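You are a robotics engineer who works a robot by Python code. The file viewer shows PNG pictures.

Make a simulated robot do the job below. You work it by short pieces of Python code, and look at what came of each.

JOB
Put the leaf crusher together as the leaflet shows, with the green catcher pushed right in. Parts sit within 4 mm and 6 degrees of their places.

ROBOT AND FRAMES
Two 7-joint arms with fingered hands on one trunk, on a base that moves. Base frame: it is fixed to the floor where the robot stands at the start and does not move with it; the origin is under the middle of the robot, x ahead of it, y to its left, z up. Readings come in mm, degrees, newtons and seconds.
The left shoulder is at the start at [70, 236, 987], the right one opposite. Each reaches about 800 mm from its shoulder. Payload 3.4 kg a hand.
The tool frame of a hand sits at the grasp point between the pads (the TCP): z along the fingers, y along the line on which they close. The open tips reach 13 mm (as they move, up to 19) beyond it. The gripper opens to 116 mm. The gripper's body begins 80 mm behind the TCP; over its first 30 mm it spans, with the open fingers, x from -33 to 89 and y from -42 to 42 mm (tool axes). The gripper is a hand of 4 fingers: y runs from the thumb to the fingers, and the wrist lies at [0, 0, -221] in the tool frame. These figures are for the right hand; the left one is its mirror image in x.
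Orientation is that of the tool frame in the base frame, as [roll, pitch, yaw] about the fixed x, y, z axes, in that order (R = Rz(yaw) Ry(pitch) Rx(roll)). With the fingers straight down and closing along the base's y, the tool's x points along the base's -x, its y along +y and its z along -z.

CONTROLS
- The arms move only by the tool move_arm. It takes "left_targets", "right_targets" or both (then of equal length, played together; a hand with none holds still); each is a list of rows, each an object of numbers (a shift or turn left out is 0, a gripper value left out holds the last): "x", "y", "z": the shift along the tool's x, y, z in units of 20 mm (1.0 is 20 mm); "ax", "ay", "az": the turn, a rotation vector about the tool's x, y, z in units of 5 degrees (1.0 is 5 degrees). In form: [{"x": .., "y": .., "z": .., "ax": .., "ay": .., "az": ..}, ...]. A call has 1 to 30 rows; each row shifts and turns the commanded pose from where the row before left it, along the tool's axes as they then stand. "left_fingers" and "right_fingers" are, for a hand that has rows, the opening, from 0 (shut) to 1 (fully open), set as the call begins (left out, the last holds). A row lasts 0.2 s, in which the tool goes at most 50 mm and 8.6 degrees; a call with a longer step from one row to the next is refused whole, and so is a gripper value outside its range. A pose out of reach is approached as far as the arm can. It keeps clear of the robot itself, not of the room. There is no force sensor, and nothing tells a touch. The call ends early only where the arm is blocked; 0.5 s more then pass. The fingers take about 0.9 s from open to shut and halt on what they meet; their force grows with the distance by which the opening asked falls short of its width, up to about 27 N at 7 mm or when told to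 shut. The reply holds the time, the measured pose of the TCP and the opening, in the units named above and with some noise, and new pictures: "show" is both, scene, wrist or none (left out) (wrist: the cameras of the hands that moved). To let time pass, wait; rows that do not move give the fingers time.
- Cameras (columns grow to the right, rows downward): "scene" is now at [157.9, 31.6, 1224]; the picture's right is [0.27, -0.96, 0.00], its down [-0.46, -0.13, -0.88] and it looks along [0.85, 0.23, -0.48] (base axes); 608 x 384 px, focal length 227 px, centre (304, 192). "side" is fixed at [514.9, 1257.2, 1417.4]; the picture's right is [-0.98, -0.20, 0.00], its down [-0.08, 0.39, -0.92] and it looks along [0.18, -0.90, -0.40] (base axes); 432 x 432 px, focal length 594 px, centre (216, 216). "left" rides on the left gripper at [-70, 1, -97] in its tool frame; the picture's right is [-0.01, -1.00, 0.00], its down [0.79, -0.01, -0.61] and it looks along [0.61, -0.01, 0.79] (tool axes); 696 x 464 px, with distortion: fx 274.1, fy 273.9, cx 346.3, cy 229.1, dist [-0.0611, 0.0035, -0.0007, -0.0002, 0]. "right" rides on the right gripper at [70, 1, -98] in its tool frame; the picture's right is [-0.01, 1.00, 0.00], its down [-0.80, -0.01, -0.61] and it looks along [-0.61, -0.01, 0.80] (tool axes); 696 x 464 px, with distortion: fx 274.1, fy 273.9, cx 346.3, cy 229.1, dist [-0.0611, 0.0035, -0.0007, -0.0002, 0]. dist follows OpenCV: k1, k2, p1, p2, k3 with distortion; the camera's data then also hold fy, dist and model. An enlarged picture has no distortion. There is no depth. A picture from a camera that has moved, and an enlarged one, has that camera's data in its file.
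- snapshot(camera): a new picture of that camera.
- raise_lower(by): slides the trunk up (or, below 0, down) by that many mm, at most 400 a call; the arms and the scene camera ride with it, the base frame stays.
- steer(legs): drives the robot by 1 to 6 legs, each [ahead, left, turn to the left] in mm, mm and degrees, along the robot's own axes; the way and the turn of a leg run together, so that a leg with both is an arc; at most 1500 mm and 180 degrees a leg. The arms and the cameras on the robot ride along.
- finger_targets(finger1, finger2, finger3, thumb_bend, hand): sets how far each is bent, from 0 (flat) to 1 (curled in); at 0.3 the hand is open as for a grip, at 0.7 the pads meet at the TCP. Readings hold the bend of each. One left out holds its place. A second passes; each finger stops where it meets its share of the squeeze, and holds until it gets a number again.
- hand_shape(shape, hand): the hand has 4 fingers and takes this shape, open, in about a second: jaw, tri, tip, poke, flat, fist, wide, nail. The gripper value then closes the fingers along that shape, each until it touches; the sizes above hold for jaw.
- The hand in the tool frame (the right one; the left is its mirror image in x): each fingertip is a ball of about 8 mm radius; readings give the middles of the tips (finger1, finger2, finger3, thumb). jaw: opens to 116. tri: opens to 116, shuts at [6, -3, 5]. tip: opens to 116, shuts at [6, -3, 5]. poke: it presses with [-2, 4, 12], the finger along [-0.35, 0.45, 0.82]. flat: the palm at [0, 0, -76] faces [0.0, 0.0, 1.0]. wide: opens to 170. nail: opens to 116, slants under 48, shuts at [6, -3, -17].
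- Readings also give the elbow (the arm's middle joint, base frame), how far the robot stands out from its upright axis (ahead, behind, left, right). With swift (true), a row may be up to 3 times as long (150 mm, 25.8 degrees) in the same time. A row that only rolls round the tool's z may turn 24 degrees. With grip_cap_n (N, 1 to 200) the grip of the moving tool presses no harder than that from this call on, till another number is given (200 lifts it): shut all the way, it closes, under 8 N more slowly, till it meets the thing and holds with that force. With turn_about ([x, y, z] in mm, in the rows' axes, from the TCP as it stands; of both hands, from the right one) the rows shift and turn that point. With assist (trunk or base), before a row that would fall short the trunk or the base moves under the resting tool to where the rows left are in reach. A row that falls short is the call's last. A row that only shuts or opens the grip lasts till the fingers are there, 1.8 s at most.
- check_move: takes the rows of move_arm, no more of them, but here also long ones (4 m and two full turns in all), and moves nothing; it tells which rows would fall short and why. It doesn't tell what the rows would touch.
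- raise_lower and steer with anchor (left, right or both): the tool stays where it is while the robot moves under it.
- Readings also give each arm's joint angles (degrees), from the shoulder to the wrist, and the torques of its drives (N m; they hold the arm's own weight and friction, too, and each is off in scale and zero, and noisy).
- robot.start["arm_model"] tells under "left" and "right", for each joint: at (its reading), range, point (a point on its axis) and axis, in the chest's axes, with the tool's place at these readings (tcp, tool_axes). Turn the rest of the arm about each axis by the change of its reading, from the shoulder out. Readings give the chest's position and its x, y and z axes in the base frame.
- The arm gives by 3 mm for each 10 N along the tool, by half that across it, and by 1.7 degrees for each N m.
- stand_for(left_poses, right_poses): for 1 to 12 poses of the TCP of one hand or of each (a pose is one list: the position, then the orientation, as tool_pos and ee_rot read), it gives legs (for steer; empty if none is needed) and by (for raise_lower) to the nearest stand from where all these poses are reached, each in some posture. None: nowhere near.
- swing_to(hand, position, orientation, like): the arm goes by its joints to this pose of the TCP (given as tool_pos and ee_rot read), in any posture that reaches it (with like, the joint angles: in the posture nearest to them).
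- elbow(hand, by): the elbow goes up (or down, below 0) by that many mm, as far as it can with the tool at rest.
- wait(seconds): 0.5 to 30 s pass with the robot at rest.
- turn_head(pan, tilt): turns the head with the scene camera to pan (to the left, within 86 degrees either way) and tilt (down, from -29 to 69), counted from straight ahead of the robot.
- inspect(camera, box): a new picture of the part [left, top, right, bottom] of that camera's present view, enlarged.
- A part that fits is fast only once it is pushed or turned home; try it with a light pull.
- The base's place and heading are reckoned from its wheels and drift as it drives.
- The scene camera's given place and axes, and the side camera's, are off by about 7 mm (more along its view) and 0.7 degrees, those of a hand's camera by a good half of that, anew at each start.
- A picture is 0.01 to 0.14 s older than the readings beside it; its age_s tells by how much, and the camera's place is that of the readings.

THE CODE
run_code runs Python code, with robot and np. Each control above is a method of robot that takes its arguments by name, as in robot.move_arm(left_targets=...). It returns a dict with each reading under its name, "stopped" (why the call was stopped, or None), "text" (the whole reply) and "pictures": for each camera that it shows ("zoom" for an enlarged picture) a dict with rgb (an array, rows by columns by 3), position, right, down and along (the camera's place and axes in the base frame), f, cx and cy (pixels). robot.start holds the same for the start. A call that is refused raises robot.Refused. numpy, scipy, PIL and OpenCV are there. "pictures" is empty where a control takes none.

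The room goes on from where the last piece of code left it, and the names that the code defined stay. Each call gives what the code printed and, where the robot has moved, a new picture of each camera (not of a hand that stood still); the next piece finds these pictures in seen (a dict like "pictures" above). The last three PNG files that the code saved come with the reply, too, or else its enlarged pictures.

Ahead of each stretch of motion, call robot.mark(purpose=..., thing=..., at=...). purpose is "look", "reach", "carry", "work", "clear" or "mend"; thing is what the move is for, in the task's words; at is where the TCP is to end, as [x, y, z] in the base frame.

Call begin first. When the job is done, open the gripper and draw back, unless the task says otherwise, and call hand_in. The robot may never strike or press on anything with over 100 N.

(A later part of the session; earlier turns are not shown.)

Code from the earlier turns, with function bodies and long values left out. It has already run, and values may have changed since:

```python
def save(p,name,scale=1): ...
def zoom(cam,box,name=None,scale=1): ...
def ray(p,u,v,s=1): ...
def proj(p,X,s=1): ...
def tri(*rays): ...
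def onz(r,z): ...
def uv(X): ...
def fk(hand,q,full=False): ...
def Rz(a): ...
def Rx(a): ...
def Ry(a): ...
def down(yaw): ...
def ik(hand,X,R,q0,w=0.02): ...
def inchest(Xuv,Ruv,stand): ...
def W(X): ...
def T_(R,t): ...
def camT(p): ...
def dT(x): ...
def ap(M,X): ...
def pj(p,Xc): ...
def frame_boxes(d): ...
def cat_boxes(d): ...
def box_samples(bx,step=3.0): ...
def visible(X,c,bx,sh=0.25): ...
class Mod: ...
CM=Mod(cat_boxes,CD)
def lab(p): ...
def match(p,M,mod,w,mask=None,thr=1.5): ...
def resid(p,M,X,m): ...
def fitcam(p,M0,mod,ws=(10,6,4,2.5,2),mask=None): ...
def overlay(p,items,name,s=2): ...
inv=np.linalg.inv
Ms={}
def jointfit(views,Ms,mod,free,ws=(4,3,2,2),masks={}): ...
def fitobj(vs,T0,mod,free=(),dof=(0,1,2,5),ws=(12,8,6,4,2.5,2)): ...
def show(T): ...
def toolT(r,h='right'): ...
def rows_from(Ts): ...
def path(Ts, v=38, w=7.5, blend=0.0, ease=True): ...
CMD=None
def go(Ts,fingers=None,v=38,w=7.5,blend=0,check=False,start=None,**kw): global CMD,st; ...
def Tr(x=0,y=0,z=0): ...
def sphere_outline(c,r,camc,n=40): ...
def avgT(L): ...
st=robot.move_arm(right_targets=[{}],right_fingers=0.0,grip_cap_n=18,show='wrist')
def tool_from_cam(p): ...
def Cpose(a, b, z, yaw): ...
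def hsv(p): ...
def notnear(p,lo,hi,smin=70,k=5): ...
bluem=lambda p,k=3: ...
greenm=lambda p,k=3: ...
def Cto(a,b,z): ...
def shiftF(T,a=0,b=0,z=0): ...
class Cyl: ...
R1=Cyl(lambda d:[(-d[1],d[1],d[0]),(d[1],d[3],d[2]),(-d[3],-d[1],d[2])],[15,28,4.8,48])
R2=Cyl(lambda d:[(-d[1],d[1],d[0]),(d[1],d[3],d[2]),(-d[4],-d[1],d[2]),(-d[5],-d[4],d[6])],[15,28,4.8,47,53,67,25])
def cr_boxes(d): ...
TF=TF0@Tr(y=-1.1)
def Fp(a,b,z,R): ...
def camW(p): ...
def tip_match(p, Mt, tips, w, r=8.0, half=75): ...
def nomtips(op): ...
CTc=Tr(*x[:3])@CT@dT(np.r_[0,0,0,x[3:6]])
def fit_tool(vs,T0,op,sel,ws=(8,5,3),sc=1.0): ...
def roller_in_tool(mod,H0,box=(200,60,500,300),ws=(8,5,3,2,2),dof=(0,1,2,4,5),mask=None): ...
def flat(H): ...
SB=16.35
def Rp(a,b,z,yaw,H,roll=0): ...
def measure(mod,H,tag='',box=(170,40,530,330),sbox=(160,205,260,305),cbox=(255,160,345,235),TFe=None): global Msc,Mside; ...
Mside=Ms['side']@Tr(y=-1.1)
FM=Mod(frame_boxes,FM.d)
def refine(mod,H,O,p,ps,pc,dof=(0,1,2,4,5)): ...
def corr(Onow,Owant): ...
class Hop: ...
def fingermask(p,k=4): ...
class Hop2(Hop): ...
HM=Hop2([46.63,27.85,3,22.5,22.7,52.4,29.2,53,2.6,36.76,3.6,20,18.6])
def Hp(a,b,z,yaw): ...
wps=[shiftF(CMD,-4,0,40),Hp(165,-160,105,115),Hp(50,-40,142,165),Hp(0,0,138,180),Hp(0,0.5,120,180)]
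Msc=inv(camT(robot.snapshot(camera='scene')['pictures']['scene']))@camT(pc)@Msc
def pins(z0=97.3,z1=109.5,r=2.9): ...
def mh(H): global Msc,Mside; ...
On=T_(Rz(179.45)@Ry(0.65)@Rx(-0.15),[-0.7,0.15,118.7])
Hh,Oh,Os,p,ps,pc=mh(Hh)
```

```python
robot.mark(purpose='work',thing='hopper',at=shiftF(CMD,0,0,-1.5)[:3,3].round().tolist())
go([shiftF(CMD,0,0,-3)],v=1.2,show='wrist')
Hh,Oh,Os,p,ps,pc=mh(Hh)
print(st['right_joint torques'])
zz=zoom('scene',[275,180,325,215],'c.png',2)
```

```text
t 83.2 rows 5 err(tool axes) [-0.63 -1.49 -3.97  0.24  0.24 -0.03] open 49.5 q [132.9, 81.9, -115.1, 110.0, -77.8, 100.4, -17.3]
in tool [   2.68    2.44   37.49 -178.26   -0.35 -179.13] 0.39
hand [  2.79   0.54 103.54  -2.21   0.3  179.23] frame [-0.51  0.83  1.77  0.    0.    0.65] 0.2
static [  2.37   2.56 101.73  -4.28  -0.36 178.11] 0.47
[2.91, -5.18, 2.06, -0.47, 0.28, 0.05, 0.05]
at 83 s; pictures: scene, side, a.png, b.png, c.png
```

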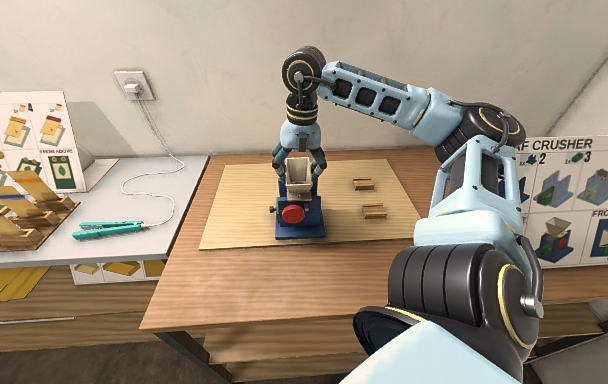

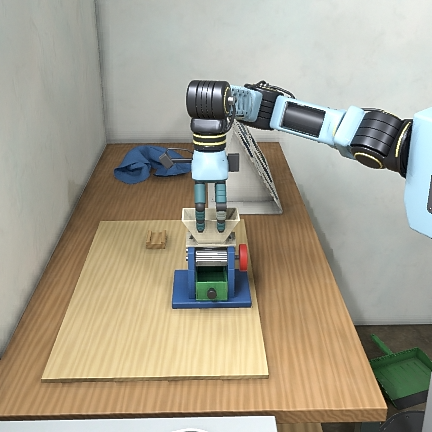

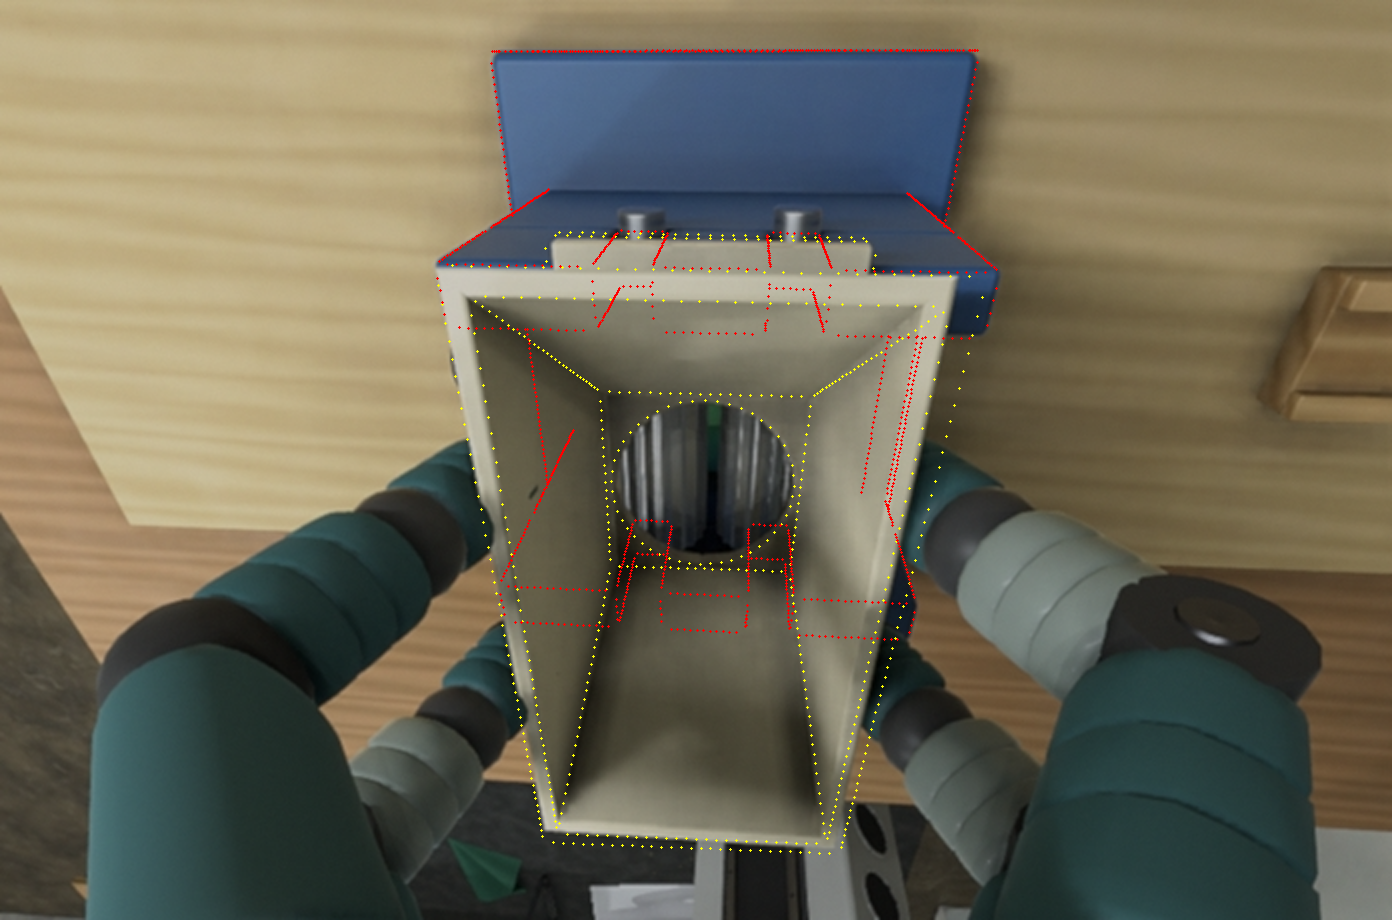

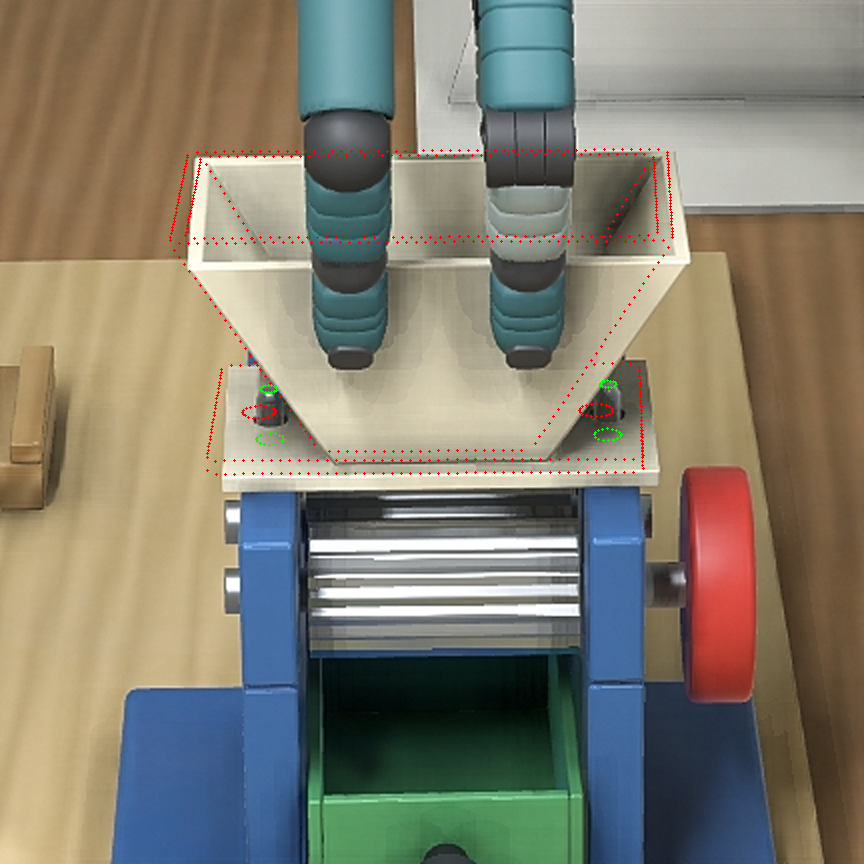

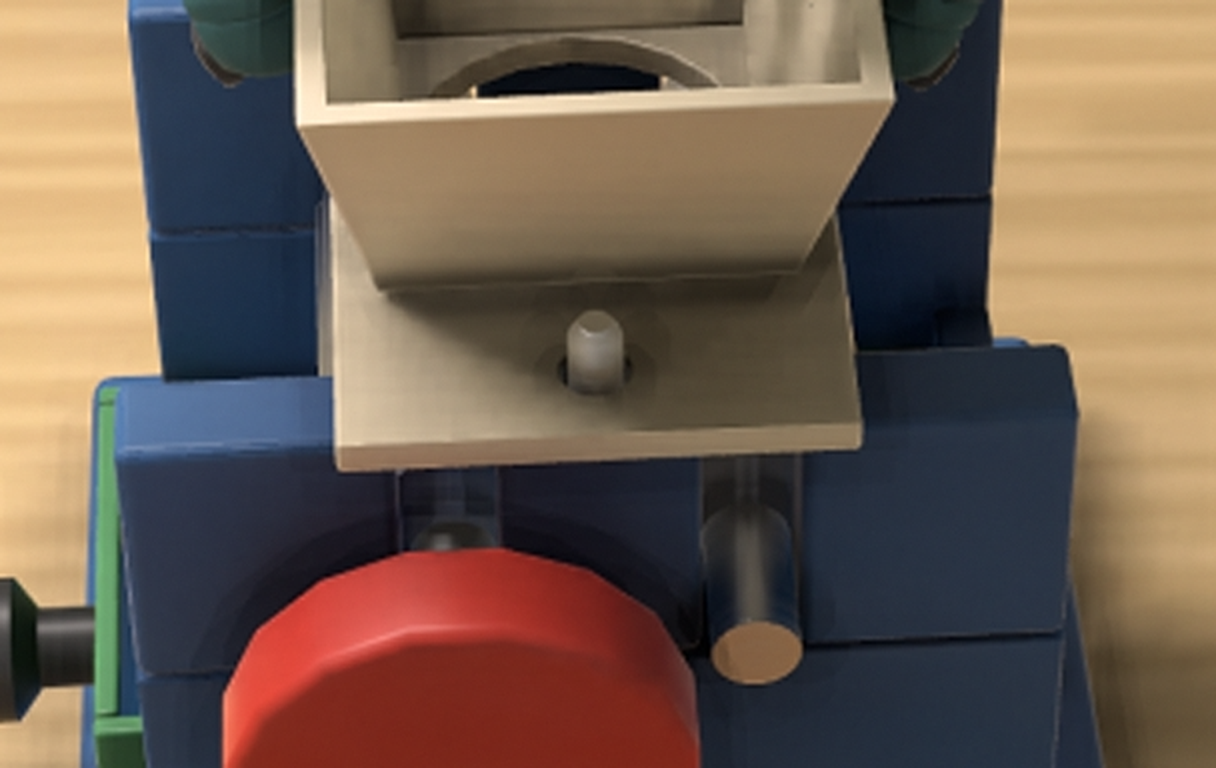

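```python
T1=shiftF(CMD,0,0,3)
Tend=shiftF(T1,-50,-50,125)
robot.mark(purpose='clear',thing='hopper',at=Tend[:3,3].round().tolist())
go([T1])
go([T1],fingers=0.85)
go([shiftF(T1,0,0,60),Tend],blend=0.8,v=28,show='wrist')
ps=zoom('side',[155,195,270,315]); pc=zoom('scene',[255,152,345,242])
save(ps,'a.png',2); save(pc,'b.png',2)
pr=zoom('right',[100,0,500,300],'c.png',2)
```

```text
t 83.6 rows 1 err(tool axes) [-0.62 -1.31 -1.18  0.24  0.14 -0.02] open 49.5 q [132.9, 81.7, -115.1, 109.9, -77.7, 100.5, -17.2]
t 84.8 rows 1 err(tool axes) [-0.87 -0.2  -0.65  0.24  0.14 -0.02] open 98.6 q [132.8, 81.9, -115.1, 110.2, -77.8, 100.3, -17.1]
t 86.8 rows 8 err(tool axes) [ 6.01 -6.02  9.32  0.44  0.23 -0.13] open 98.6 q [169.6, 79.2, -132.2, 109.2, -64.2, 116.0, -13.8]
at 87 s; pictures: scene, right, side, a.png, b.png, c.png
```

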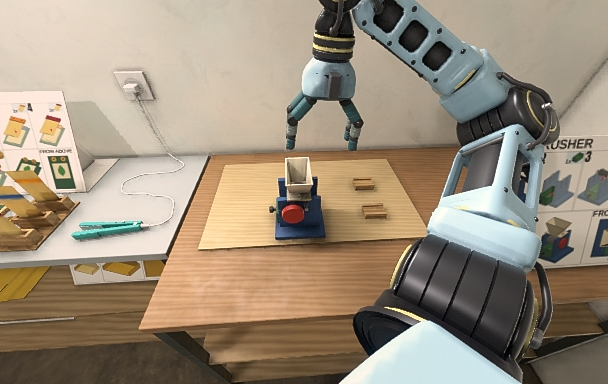

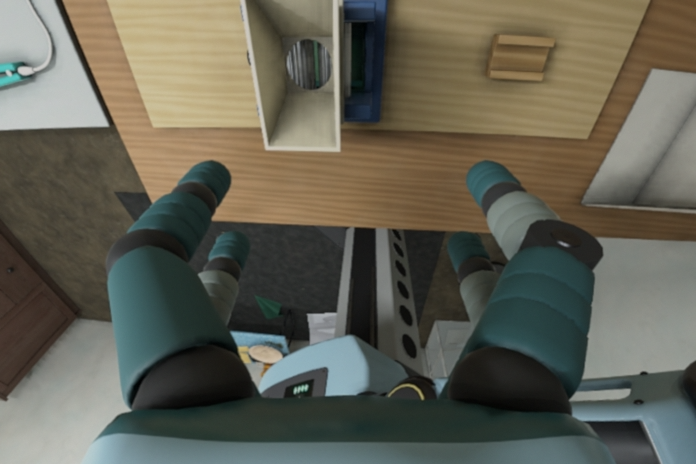

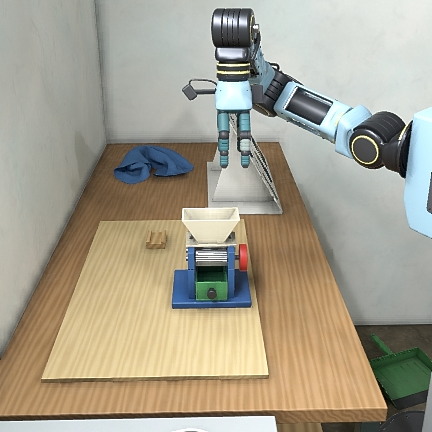

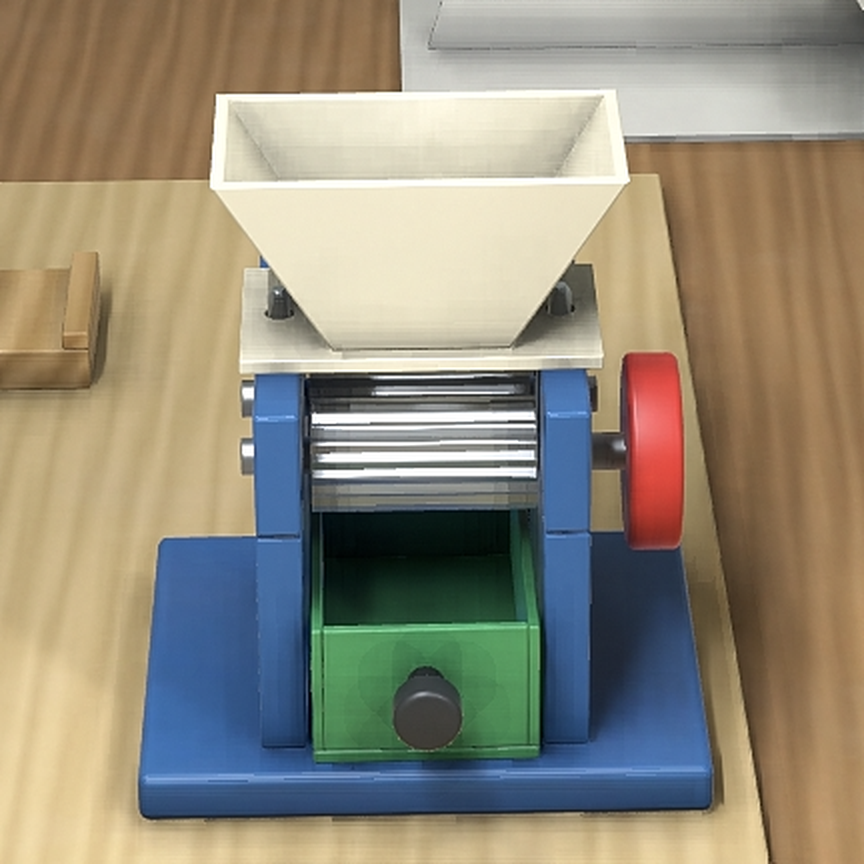

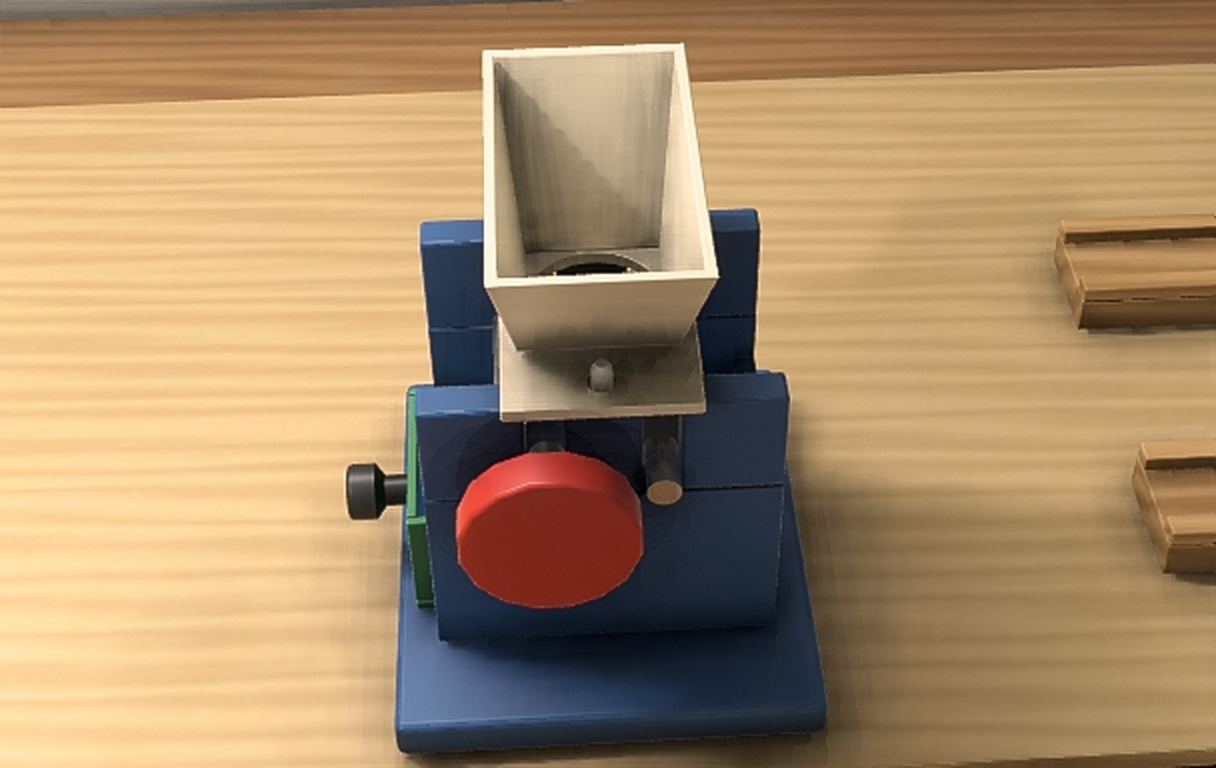

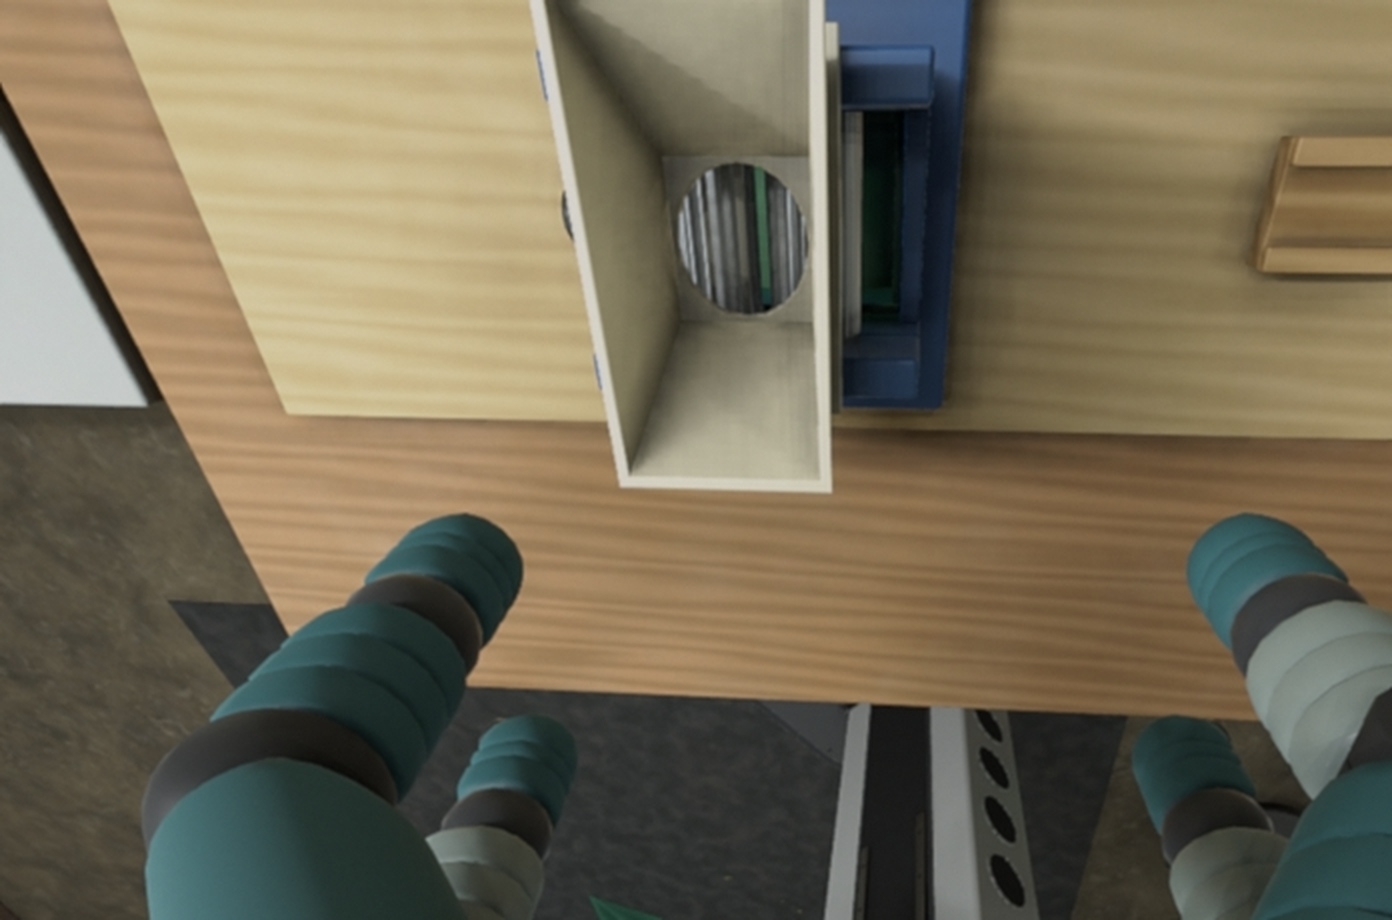

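```python
Msc,e,n=fitcam(pc,Msc,FM,ws=(6,4,3,2,2),mask=bluem(pc)); Mside,e,n=fitcam(ps,Mside,FM,ws=(4,3,2,2),mask=bluem(ps))
vs=[(ps,Mside,None),(pc,Msc,None)]
Fh,e=fitobj(vs,T_(Rz(180),[0,0,98.3]),HM,dof=range(6),ws=(3,2,2)); print('hopper',show(Fh),e)
F1,e=fitobj(vs,Tr(0,-SB,68.2),R1,dof=(0,1,2),ws=(3,2,2)); print('plain roller',show(F1),e)
F2,e=fitobj(vs,Tr(-0.5,SB,68.2),R2,dof=(0,1,2),ws=(3,2,2)); print('wheel roller',show(F2),e)
Fc,e=fitobj([(ps,Mside,greenm(ps)),(pc,Msc,greenm(pc))],Tr(0.5,7.6,0.5),CM,ws=(3,2,2)); print('catcher',show(Fc),e)
print('frame moved since start',show(inv(Ms['side'])@Mside))
it=lambda M:[(M@Fh,HM,(255,0,0)),(M@F1,R1,(255,255,0)),(M@F2,R2,(0,255,255)),(M@Fc,CM,(255,0,255))]
overlay(ps,it(Mside),'a.png'); overlay(pc,it(Msc),'b.png')
```

```text
hopper [  -0.15    0.14   98.64    0.18    0.25 -179.85] 0.40853588015984094
plain roller [  0.08 -16.98  67.91   0.     0.     0.  ] 0.43722111145422776
wheel roller [-0.87 15.38 67.91  0.    0.    0.  ] 0.6721187470262197
catcher [0.89 7.43 1.58 0.   0.   1.32] 0.3508756561599198
frame moved since start [-0.09  1.4   0.63 -0.02  0.05  0.01]
at 87 s; pictures: a.png, b.png
```

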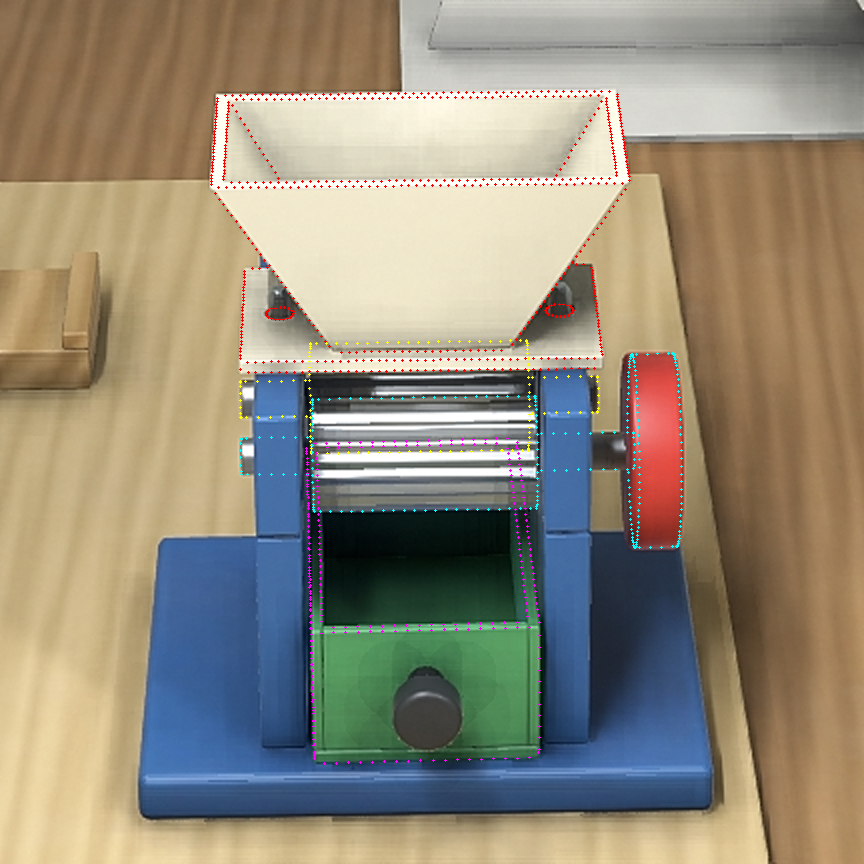

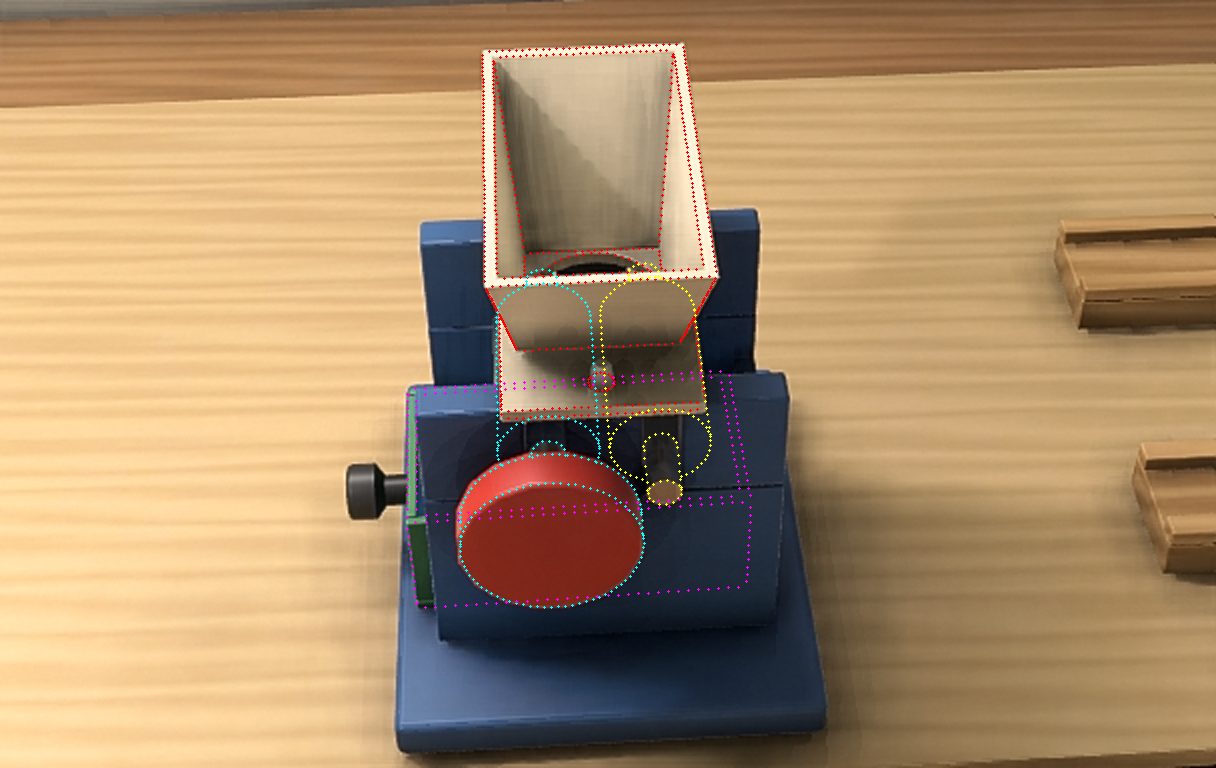

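Request:
hand_in()

```text
Handed in.
```

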